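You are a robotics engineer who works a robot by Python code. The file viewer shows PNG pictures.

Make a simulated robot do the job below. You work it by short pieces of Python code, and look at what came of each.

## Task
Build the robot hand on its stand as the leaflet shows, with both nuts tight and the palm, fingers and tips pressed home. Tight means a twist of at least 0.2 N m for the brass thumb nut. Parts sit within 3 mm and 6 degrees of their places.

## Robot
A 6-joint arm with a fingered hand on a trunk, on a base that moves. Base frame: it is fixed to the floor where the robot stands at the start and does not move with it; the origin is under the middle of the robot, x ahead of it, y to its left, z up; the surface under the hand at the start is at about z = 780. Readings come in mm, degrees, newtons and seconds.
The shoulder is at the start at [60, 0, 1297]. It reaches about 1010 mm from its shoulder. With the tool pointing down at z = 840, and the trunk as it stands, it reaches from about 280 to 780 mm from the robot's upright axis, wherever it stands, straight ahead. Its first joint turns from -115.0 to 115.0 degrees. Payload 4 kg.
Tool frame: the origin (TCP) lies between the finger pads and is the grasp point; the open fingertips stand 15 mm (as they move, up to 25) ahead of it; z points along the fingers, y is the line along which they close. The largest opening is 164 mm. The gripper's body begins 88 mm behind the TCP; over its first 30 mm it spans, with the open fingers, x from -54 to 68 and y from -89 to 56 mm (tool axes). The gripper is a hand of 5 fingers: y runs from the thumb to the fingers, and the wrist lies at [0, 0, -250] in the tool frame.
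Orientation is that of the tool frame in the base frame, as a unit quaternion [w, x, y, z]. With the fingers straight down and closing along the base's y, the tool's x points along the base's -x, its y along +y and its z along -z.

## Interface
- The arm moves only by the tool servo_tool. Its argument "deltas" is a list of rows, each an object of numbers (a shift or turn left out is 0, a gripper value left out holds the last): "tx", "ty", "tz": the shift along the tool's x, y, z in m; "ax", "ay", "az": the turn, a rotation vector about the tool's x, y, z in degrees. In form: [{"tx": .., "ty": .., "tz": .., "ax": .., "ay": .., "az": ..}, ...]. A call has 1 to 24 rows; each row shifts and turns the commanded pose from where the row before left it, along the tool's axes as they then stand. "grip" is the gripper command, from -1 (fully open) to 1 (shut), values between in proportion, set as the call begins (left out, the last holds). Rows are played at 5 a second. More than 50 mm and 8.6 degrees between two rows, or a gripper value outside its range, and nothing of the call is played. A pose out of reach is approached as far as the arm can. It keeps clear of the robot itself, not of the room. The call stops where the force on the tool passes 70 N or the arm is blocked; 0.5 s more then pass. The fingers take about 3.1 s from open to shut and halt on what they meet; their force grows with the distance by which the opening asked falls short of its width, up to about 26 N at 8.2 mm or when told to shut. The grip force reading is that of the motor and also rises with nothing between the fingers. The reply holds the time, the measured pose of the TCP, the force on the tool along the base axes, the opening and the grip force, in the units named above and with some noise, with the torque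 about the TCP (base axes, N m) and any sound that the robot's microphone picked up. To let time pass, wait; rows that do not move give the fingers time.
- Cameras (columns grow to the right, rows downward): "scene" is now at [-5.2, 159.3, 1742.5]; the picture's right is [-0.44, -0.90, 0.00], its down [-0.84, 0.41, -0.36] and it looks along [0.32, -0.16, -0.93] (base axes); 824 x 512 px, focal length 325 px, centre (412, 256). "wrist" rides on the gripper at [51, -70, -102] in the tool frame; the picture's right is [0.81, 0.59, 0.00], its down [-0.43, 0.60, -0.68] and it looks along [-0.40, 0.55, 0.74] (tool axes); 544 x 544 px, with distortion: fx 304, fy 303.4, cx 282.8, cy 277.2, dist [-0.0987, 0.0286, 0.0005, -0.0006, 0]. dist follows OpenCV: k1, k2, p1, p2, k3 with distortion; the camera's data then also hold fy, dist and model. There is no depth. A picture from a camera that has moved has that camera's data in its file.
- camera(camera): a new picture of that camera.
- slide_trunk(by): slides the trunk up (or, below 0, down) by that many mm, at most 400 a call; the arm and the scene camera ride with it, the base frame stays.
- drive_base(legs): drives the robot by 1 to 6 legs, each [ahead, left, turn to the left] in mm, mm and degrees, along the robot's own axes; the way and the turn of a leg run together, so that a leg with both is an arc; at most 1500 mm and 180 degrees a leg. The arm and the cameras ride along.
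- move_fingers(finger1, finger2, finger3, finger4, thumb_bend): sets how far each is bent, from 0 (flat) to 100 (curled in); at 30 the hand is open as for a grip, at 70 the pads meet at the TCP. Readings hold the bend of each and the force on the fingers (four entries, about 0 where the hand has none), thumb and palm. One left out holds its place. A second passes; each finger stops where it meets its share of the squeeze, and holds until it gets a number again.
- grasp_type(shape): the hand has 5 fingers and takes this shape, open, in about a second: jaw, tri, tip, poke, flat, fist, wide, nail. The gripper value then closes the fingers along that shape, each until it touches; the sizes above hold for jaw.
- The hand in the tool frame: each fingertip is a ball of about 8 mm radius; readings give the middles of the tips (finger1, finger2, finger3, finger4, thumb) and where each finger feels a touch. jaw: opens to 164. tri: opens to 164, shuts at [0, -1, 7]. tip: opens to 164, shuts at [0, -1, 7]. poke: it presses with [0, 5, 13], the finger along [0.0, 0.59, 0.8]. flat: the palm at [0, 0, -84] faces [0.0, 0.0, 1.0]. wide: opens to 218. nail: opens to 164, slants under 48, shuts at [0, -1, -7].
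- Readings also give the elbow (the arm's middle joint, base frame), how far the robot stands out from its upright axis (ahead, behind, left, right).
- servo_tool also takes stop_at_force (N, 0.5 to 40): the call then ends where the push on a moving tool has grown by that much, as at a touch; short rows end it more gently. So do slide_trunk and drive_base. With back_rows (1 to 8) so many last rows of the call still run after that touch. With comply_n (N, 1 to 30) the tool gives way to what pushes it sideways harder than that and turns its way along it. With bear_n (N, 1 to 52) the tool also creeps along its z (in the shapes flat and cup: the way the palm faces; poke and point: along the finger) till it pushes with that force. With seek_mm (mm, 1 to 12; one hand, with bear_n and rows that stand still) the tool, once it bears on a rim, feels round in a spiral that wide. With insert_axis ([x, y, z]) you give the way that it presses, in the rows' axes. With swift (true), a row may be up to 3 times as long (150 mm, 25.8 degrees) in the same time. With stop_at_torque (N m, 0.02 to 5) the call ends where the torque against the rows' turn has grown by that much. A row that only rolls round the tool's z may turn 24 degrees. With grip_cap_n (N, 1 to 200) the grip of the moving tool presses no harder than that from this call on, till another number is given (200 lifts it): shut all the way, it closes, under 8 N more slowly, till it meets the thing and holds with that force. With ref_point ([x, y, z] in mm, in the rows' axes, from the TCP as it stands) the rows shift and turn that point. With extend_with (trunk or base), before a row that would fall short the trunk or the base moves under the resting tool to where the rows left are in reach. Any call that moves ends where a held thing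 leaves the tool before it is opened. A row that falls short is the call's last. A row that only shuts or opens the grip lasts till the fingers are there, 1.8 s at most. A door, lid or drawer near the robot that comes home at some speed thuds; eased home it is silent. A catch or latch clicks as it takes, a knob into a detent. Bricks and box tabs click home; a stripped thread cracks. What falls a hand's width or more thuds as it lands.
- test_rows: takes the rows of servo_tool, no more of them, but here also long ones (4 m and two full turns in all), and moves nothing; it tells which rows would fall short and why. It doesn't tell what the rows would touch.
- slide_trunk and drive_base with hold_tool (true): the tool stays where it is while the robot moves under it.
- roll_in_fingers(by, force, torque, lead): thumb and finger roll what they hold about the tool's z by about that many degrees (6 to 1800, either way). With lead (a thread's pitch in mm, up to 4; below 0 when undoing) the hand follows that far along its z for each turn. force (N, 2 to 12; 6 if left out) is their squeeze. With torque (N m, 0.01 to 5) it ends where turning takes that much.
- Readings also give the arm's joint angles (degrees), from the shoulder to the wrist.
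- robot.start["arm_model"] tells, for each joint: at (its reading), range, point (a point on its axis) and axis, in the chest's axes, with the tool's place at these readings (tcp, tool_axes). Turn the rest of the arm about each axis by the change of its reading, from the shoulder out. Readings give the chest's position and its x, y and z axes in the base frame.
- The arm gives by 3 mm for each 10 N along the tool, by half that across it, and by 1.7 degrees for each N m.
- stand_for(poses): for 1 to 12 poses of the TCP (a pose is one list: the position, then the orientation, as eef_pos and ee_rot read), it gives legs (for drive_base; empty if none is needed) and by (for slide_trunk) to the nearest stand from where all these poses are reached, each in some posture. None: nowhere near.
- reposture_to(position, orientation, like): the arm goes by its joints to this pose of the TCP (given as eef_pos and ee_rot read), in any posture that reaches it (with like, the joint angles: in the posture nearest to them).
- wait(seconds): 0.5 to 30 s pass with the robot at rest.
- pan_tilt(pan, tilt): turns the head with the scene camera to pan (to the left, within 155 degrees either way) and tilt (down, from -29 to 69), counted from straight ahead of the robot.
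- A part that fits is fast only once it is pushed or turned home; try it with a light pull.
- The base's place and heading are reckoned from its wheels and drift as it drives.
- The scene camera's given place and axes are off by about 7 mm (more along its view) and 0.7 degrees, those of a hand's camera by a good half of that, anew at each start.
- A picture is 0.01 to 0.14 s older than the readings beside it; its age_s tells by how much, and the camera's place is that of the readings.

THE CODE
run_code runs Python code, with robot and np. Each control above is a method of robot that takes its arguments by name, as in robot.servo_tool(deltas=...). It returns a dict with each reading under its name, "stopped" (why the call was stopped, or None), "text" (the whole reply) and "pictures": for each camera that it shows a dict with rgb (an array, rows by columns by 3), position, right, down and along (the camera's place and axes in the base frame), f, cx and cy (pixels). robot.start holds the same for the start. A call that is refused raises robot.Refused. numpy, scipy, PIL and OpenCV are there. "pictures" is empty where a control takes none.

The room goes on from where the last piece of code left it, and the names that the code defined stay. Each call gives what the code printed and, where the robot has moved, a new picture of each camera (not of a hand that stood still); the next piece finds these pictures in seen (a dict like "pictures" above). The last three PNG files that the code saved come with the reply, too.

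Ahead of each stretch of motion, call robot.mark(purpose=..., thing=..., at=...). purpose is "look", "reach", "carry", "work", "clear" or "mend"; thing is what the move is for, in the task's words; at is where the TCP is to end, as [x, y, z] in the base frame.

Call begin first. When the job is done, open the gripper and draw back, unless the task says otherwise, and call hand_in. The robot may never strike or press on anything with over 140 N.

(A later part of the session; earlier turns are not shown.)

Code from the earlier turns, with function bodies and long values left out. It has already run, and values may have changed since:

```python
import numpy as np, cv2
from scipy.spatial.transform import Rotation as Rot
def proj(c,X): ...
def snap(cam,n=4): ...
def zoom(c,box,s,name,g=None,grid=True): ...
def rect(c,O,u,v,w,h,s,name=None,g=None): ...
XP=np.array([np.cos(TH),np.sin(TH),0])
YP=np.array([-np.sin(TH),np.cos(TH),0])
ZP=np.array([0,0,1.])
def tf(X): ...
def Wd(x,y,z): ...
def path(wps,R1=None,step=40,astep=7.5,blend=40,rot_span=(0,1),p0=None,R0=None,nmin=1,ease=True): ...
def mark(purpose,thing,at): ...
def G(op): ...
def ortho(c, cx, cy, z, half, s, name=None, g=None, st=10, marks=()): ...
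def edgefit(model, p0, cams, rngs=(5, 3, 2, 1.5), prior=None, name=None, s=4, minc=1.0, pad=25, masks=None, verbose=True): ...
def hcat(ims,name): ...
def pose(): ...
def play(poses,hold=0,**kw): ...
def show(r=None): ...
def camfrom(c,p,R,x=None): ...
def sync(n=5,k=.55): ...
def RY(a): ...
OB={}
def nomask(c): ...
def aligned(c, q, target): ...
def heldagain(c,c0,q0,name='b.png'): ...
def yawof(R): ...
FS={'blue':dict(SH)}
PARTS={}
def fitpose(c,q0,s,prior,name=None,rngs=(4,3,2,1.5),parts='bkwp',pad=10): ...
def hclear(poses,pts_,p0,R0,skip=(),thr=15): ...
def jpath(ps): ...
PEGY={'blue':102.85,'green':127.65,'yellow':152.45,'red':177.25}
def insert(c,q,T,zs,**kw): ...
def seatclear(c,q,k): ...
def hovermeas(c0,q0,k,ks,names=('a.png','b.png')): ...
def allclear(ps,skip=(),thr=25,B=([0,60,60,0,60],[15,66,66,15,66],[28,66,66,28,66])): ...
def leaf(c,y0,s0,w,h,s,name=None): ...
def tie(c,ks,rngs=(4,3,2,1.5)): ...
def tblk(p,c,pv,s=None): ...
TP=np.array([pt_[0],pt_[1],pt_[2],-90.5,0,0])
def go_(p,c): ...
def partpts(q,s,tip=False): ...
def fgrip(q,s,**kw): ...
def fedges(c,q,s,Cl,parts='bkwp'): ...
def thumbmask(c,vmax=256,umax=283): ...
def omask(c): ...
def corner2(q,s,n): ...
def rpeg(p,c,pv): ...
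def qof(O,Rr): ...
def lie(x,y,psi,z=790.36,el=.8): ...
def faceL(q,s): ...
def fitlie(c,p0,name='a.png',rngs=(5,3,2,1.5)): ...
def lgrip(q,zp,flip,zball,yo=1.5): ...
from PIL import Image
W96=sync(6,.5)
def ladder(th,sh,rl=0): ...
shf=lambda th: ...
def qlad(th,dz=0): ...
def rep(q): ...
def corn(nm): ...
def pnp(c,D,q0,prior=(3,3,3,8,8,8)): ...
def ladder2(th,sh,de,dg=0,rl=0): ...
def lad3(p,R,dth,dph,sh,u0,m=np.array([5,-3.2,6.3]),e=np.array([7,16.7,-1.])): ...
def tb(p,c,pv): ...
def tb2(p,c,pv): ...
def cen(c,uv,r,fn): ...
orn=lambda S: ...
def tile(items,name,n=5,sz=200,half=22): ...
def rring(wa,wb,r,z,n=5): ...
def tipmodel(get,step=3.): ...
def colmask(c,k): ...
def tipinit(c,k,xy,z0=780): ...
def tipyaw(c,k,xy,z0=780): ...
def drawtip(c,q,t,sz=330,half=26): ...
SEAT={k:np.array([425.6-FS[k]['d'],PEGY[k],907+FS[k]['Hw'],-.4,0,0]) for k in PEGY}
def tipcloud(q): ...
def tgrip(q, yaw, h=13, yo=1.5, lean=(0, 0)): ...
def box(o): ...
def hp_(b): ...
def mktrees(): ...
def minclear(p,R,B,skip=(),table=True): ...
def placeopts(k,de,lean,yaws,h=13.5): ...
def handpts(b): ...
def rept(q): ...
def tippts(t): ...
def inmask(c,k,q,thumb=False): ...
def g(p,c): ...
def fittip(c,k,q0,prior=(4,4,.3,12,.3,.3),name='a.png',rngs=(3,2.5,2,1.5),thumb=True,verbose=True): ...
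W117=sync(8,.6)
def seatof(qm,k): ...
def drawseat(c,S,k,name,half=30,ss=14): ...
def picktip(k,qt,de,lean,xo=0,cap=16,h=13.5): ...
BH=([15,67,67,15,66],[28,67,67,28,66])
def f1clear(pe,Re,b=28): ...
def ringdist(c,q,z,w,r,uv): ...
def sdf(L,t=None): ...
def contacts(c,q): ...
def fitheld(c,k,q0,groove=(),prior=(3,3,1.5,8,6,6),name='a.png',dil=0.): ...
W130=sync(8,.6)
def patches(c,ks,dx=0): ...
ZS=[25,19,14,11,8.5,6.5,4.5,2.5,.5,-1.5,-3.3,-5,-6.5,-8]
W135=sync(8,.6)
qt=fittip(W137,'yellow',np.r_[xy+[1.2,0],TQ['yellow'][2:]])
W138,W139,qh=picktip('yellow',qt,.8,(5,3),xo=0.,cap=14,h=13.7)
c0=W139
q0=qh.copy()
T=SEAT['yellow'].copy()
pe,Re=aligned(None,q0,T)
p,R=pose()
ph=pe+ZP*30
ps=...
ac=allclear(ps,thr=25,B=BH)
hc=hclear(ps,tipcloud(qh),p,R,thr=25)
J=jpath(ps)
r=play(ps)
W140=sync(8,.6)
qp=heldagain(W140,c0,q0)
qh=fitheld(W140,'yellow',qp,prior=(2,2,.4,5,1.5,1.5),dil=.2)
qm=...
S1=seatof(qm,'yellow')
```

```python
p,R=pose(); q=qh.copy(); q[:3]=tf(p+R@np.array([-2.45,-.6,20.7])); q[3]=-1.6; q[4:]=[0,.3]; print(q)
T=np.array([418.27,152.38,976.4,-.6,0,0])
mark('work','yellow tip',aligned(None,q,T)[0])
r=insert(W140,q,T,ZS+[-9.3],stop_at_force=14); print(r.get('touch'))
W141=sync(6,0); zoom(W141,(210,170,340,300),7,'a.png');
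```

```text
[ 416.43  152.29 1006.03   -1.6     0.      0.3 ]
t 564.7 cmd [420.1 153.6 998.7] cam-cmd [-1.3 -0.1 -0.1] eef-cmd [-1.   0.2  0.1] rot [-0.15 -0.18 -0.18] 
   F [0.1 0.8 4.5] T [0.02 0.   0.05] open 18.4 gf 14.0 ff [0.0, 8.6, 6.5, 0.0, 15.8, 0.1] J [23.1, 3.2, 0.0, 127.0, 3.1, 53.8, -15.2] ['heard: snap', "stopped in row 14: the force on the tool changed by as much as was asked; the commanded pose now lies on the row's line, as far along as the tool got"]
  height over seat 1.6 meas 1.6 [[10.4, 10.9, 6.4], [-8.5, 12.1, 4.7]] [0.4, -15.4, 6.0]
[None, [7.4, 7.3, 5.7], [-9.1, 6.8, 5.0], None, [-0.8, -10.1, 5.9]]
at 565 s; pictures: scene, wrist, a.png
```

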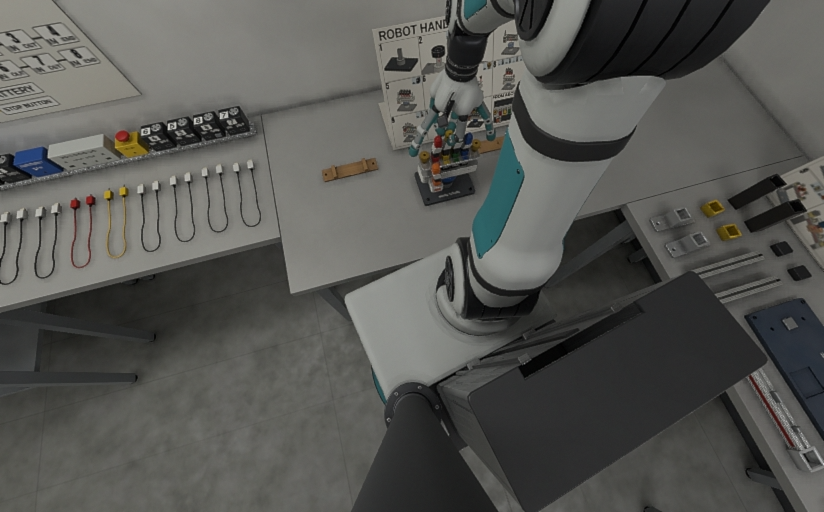

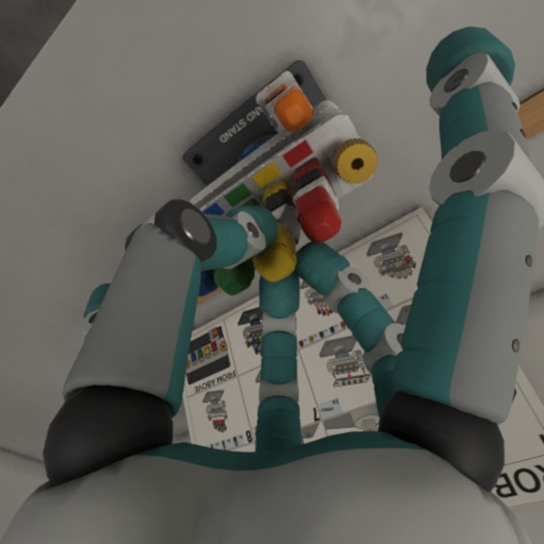

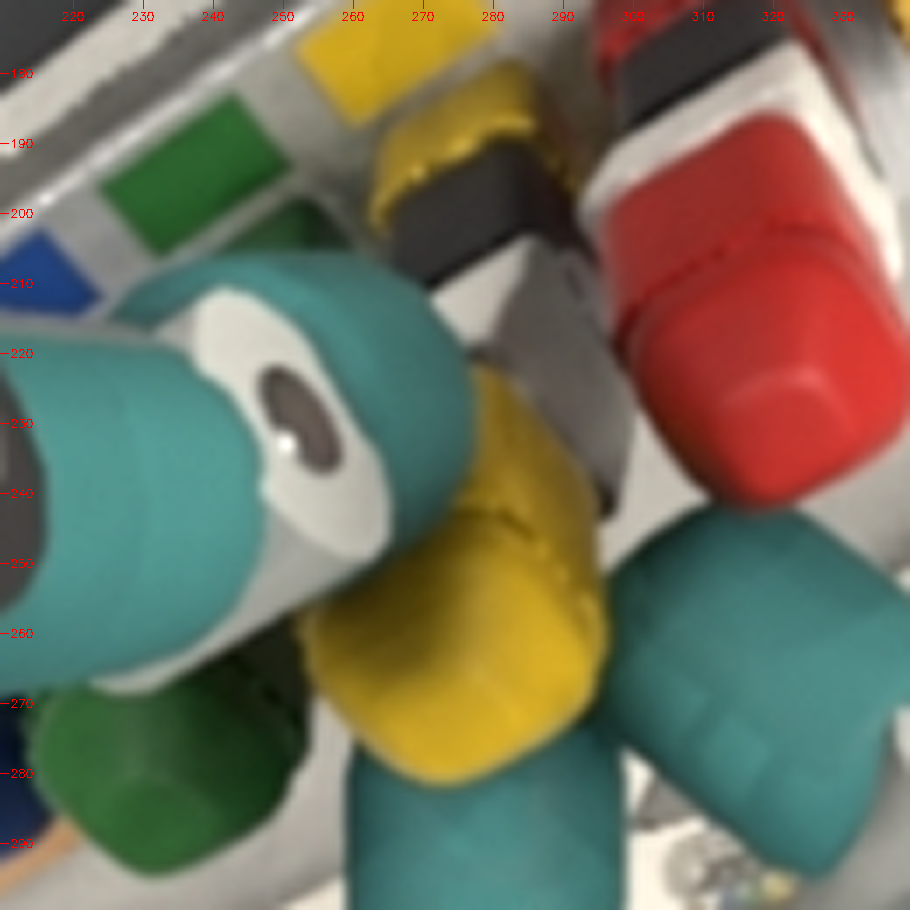

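```python
PARTS['t_yellow']=tipcloud(SEAT['yellow']); mktrees()
p,R=pose(); w2=p-R[:,2]*42
Rf=Rot.from_rotvec(np.radians(-18)*(np.cos(np.radians(32))*XP+np.sin(np.radians(32))*YP)).as_matrix()@RY(-22); pf_=Wd(365,310,1020)
ps1=path([w2,Wd(405,215,1055),pf_],Rf,step=36,astep=6,blend=25,rot_span=(.25,1))
print(len(ps1),[tf(a).round().tolist() for a,b in ps1],tf(Rf[:,2]).round(2))
for b in([0,62,62,0,62],[0,50,50,0,50],[0,30,30,0,30]): print(b,allclear(ps1[1:],thr=30,B=(b,)))
print(jpath(ps1)[::2],jpath(ps1)[-1])
cf=camfrom(dict(W141),pf_,Rf); print([proj(cf,Wd(*x)).round() for x in((418,103,980),(418,177,992),(380,191,947),(425,140,800),(425,74,930))])
```

```text
9 [[421.0, 153.0, 1009.0], [421.0, 154.0, 1031.0], [416.0, 177.0, 1046.0], [408.0, 204.0, 1052.0], [398.0, 231.0, 1049.0], [388.0, 256.0, 1040.0], [377.0, 281.0, 1031.0], [369.0, 301.0, 1023.0], [365.0, 310.0, 1020.0]] [ 0.16 -0.26 -0.95]
[0, 62, 62, 0, 62] {'t_yellow': (20.4, 'f5.2'), 't_green': (26.1, 'f3.2'), 't_red': (29.0, 'f2.2')}
[0, 50, 50, 0, 50] {}
[0, 30, 30, 0, 30] {}
[[23, 3, 126, 3, 55, -15], [19, -3, 126, 2, 60, -9], [6, -10, 133, -5, 55, 16], [-9, -12, 138, -16, 51, 47], [-19, -10, 140, -23, 52, 66]] [-19, -10, 140, -23, 52, 66]
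[array([221., 330.]), array([252., 320.]), array([223., 259.]), array([251., 192.]), array([222., 300.])]
at 565 s; pictures: none, as the robot has not moved
```

```python
Rf=Rot.from_rotvec(np.radians(-16)*(np.cos(np.radians(32))*XP+np.sin(np.radians(32))*YP)).as_matrix()@RY(-30)
ps1=path([w2,Wd(405,215,1055),pf_],Rf,step=36,astep=6,blend=25,rot_span=(.25,1))
for b in(62,58,54,50,40): print(b,minclear(p,R,([0,b,b,0,b],),skip=('m_yellow','t_yellow'),table=False)[:2])
print(allclear(ps1[1:],thr=25,B=([0,55,55,0,55],[0,30,30,0,30])),max(j[2] for j in jpath(ps1)))
mark('clear','robot hand',pf_)
r=play([],1,grip=G(31)); print(r['opening'],r['finger forces'],r['bend'])
r=play(ps1,hold=2,grip=-1); show(r)
W142=sync(10,.7); Image.fromarray(W142['rgb']).save('c.png')
uv=proj(W142,Wd(415,145,900)); u,v=uv.astype(int); zoom(W142,(max(u-115,0),max(v-115,0),u+115,v+115),4.5,'a.png')
S=snap('scene',8); zoom(S,(395,120,495,220),10,'b.png');
```

```text
62 [('t_red', (6.9, 'f2.2')), ('t_green', (7.1, 'f3.2'))]
58 [('t_green', (12.0, 'f3.2')), ('t_red', (12.3, 'f2.2'))]
54 [('t_green', (18.2, 'f3.2')), ('t_red', (18.6, 'f2.2'))]
50 [('t_green', (24.8, 'f3.2')), ('t_red', (25.2, 'f2.2'))]
40 [('t_green', (42.1, 'f3.2')), ('t_red', (43.1, 'f2.2'))]
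{} 139
30.2 [0.0, 0.0, 0.0, 0.0, 0.0, 0.0] [6.0, 62.0, 63.0, 10.0, 63.0]
t 570.2 cmd [ 365.  310. 1020.] cam-cmd [ 0.3 -0.9 -2.7] eef-cmd [-0.7 -0.4 -0.5] rot [-0.19  0.06 -0.2 ] 
   F [-0.1 -0.  -0.9] T [-0.01 -0.01 -0.07] open 164.0 gf 0.0 ff [0.0, 0.0, 0.0, 0.0, 0.0, 0.1] J [-16.8, -10.7, 0.0, 139.8, -20.7, 51.3, 70.2] ['mean force: [-0.34, 0.02, 0.02]']
at 570 s; pictures: scene, wrist, c.png, a.png, b.png
```

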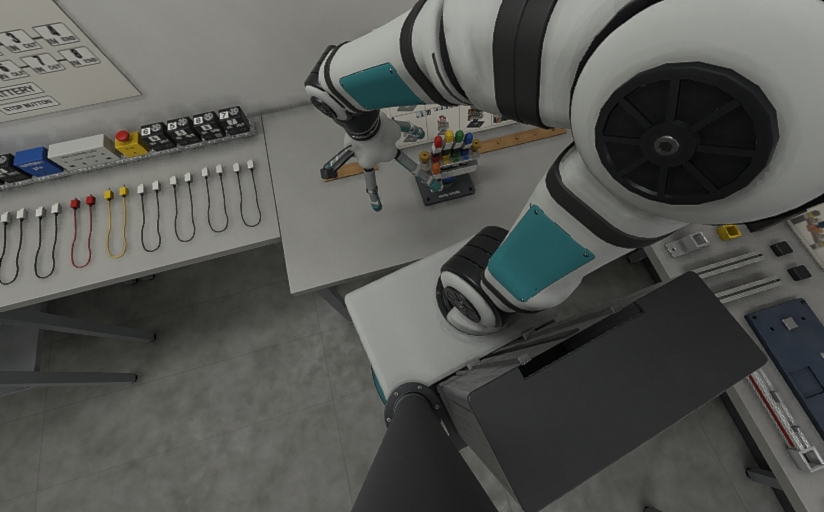

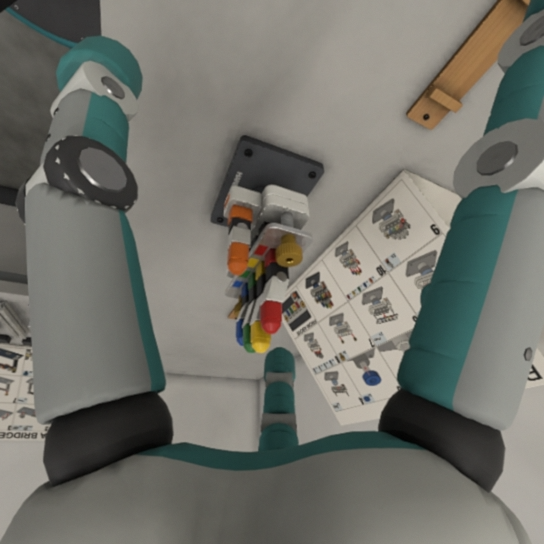

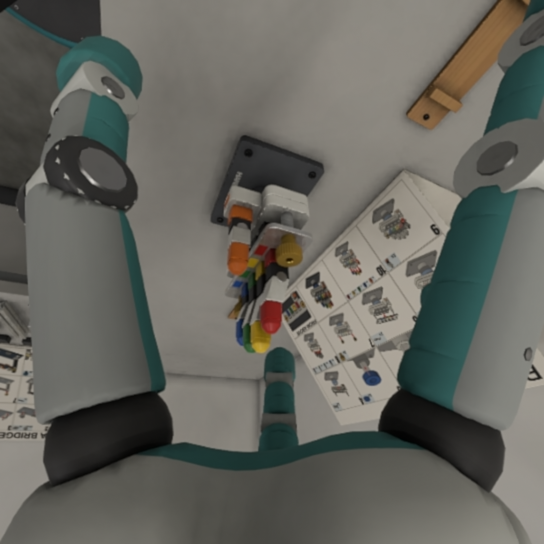

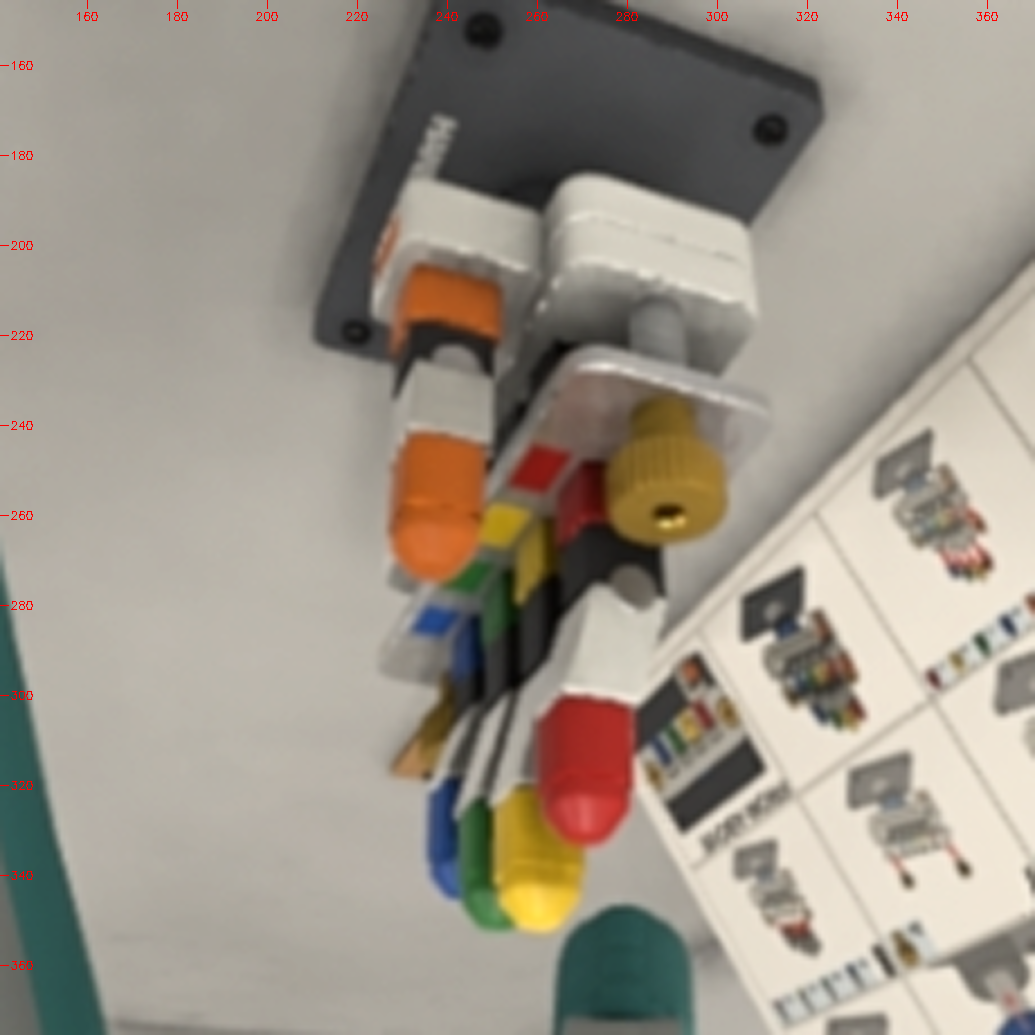

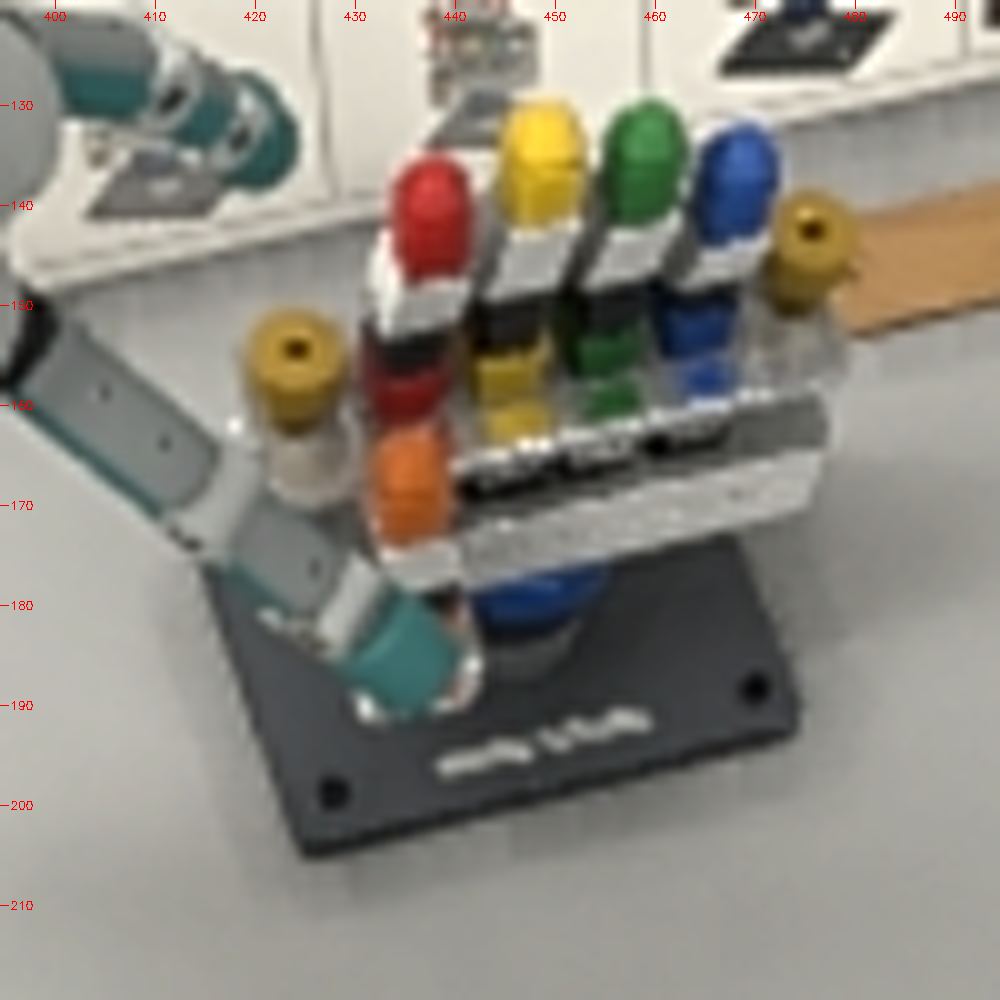

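```python
c=W142; X=Wd(415,150,930); dist=np.linalg.norm(X-np.array(c['position'])); z=(X-np.array(c['position']))/dist; rt=np.cross(z,ZP); rt/=np.linalg.norm(rt); dn=np.cross(z,rt)
im=rect(c,X-rt*70-dn*95,rt,dn,140,190,5,None,None); Image.fromarray(im).save('a.png')
for k in('orange','red','yellow'):
    q=fittip(c,k,SEAT[k],prior=(3,3,3,3,.3,.3),name=None,thumb=False,verbose=False); print(k,(q-SEAT[k])[:4].round(1))
print(minclear(*pose(),([0,30,30,0,30],),table=False)[:3])
# leaflet plane: from x'=574 at z=780, leaning back 60 deg
up=np.cos(np.radians(60))*XP+np.sin(np.radians(60))*ZP
ims=[rect(cc,Wd(574,40,780)+up*105,-YP,-up,215,105,4.6,None,None) for cc in(W96,W135)]
Image.fromarray(np.vstack(ims)).save('b.png')
ortho(W140,405,165,935,62,8,'c.png',st=20);
```

```text
orange [-0.9  2.3  4.1  0.3]
red [-0.2  0.3  2.7  0. ]
yellow [-1.1  0.1  2.8 -0.3]
[('t_red', (57.6, 'f3.2')), ('m_red', (69.9, 'f3.2')), ('nut1', (96.2, 'f3.2'))]
at 570 s; pictures: a.png, b.png, c.png
```

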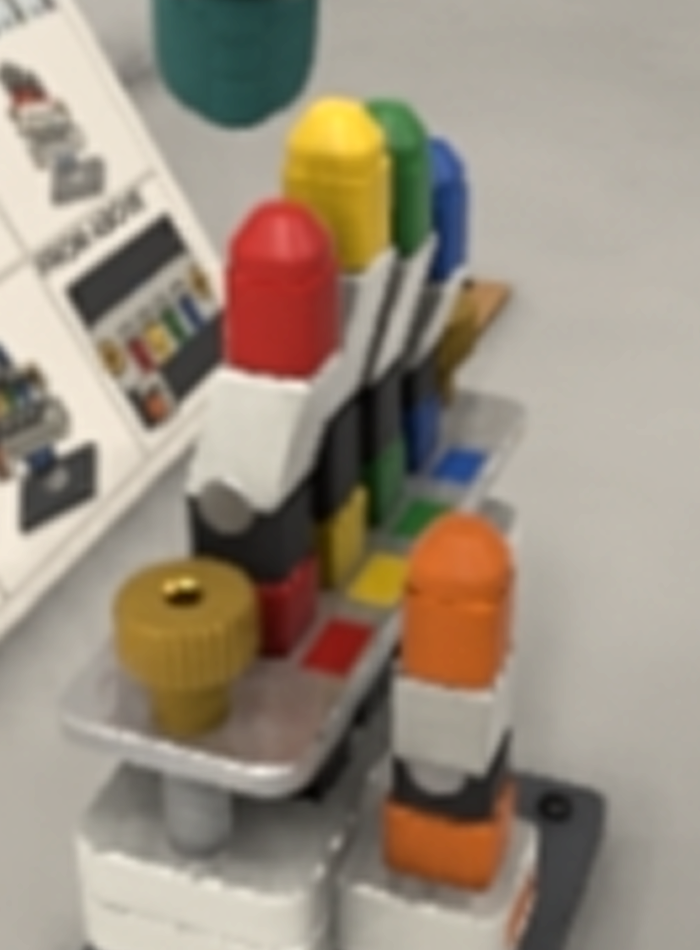

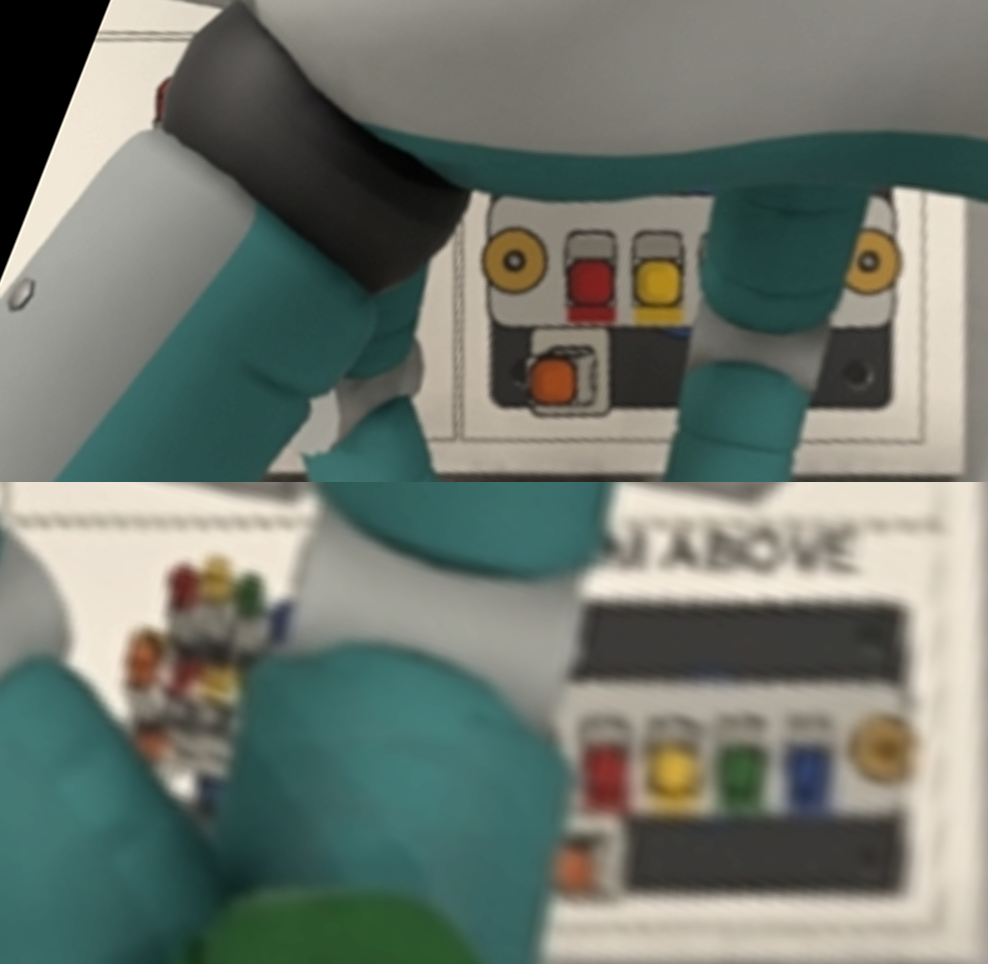

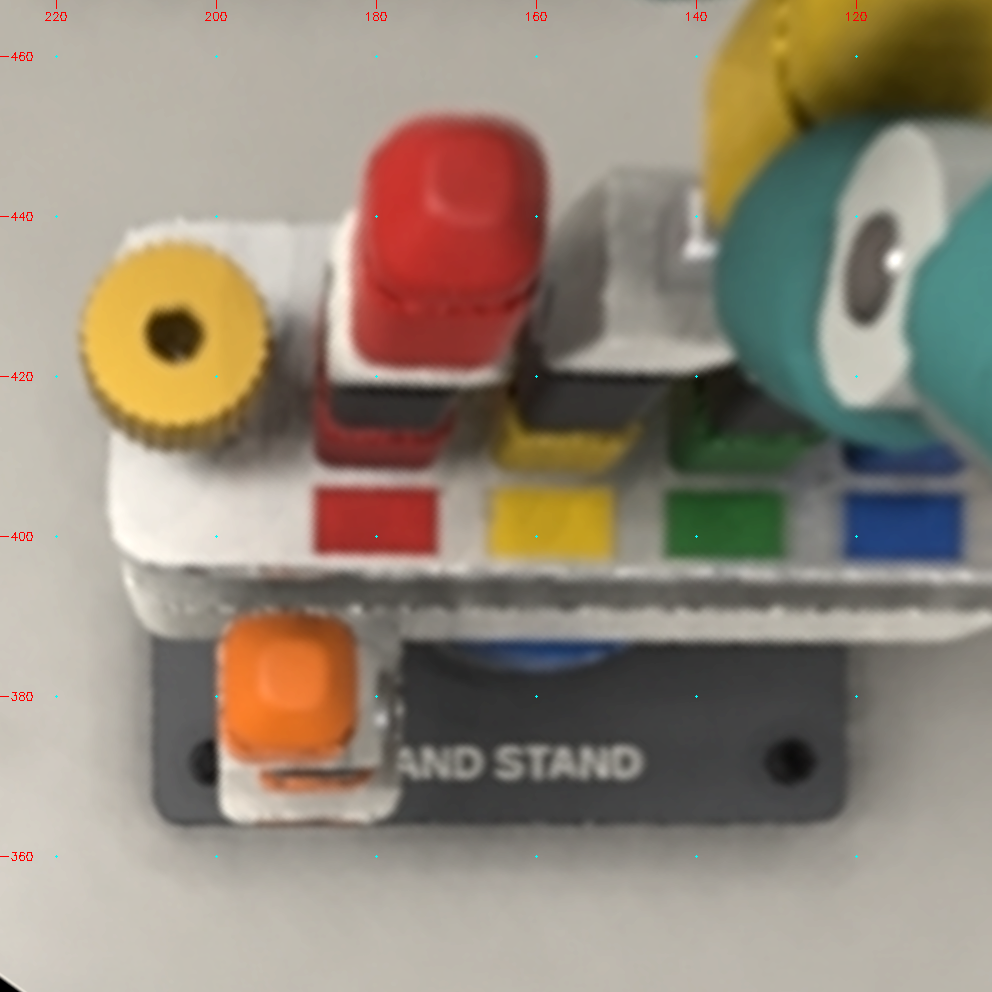

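```python
for k,q0_ in(('red',np.array([425.6,PEGY['red'],909,-.4,0,0])),('orange',np.r_[TP[:2],TP[2]+2,-90.4,0,0])):
    qm=fitpose(nomask(dict(W142)),q0_+[-.5,.5,0,0,0,0],FS[k],[3,1,4,1,.1,.1],name='a.png' if k=='red' else 'b.png',rngs=(3,2,1.5),pad=30)
    S1=seatof(qm,k); S1[3]=-.4
    q=fittip(W142,k,S1,prior=(1,.02,3,.5,.05,.05),name=None,thumb=False,verbose=False)
    print(k,'finger offset',(S1-SEAT[k])[:3].round(1),'tip over its seat',(q-S1)[:3].round(2))
    if k=='red': offr=(S1-SEAT[k])*[1,1,1,0,0,0]
for k in('yellow','green','blue'):
    S1=SEAT[k]+offr; q=fittip(W142,k,S1,prior=(1,.02,3,.5,.05,.05),name=None,thumb=False,verbose=False); print(k,'tip over its seat',(q-S1)[:3].round(2),int(edgefit.obs[0][2].sum()))
```

```text
fit [424.17 177.67 909.88  -0.92   0.    -0.01] rms 0.59 med 0.33 n 55
red finger offset [-1.4  0.6  2.9] tip over its seat [ 1.09  0.   -0.1 ]
fit [381.42 186.19 871.86 -90.91  -0.     0.02] rms 0.46 med 0.3 n 82
orange finger offset [-0.9  1.7  3.1] tip over its seat [0.19 0.   0.56]
yellow tip over its seat [0.2  0.   0.05] 44
green tip over its seat [ 0.35  0.   -0.3 ] 23
blue tip over its seat [-0.03 -0.   -0.1 ] 23
at 570 s; pictures: a.png, b.png
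```

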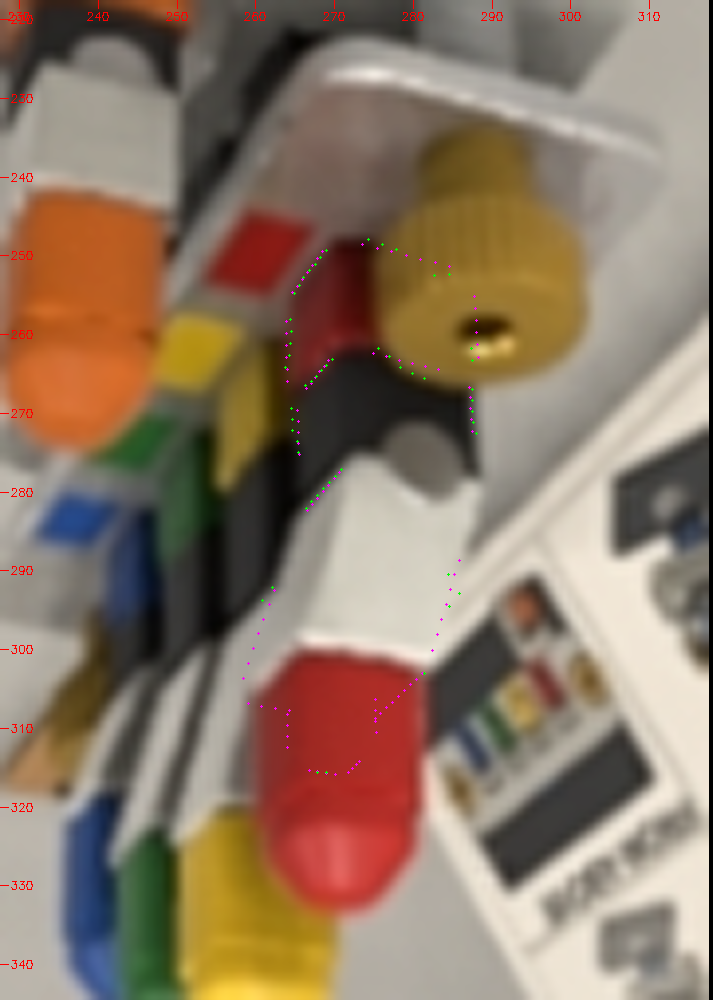

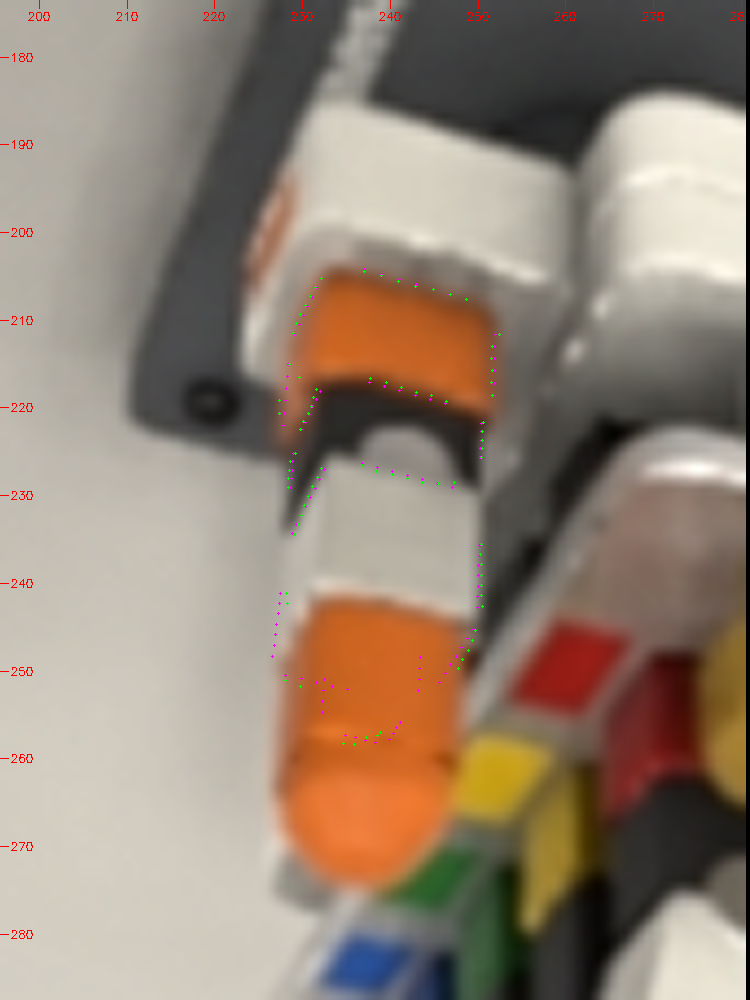

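Request:
hand_in()

```text
Handed in.
```

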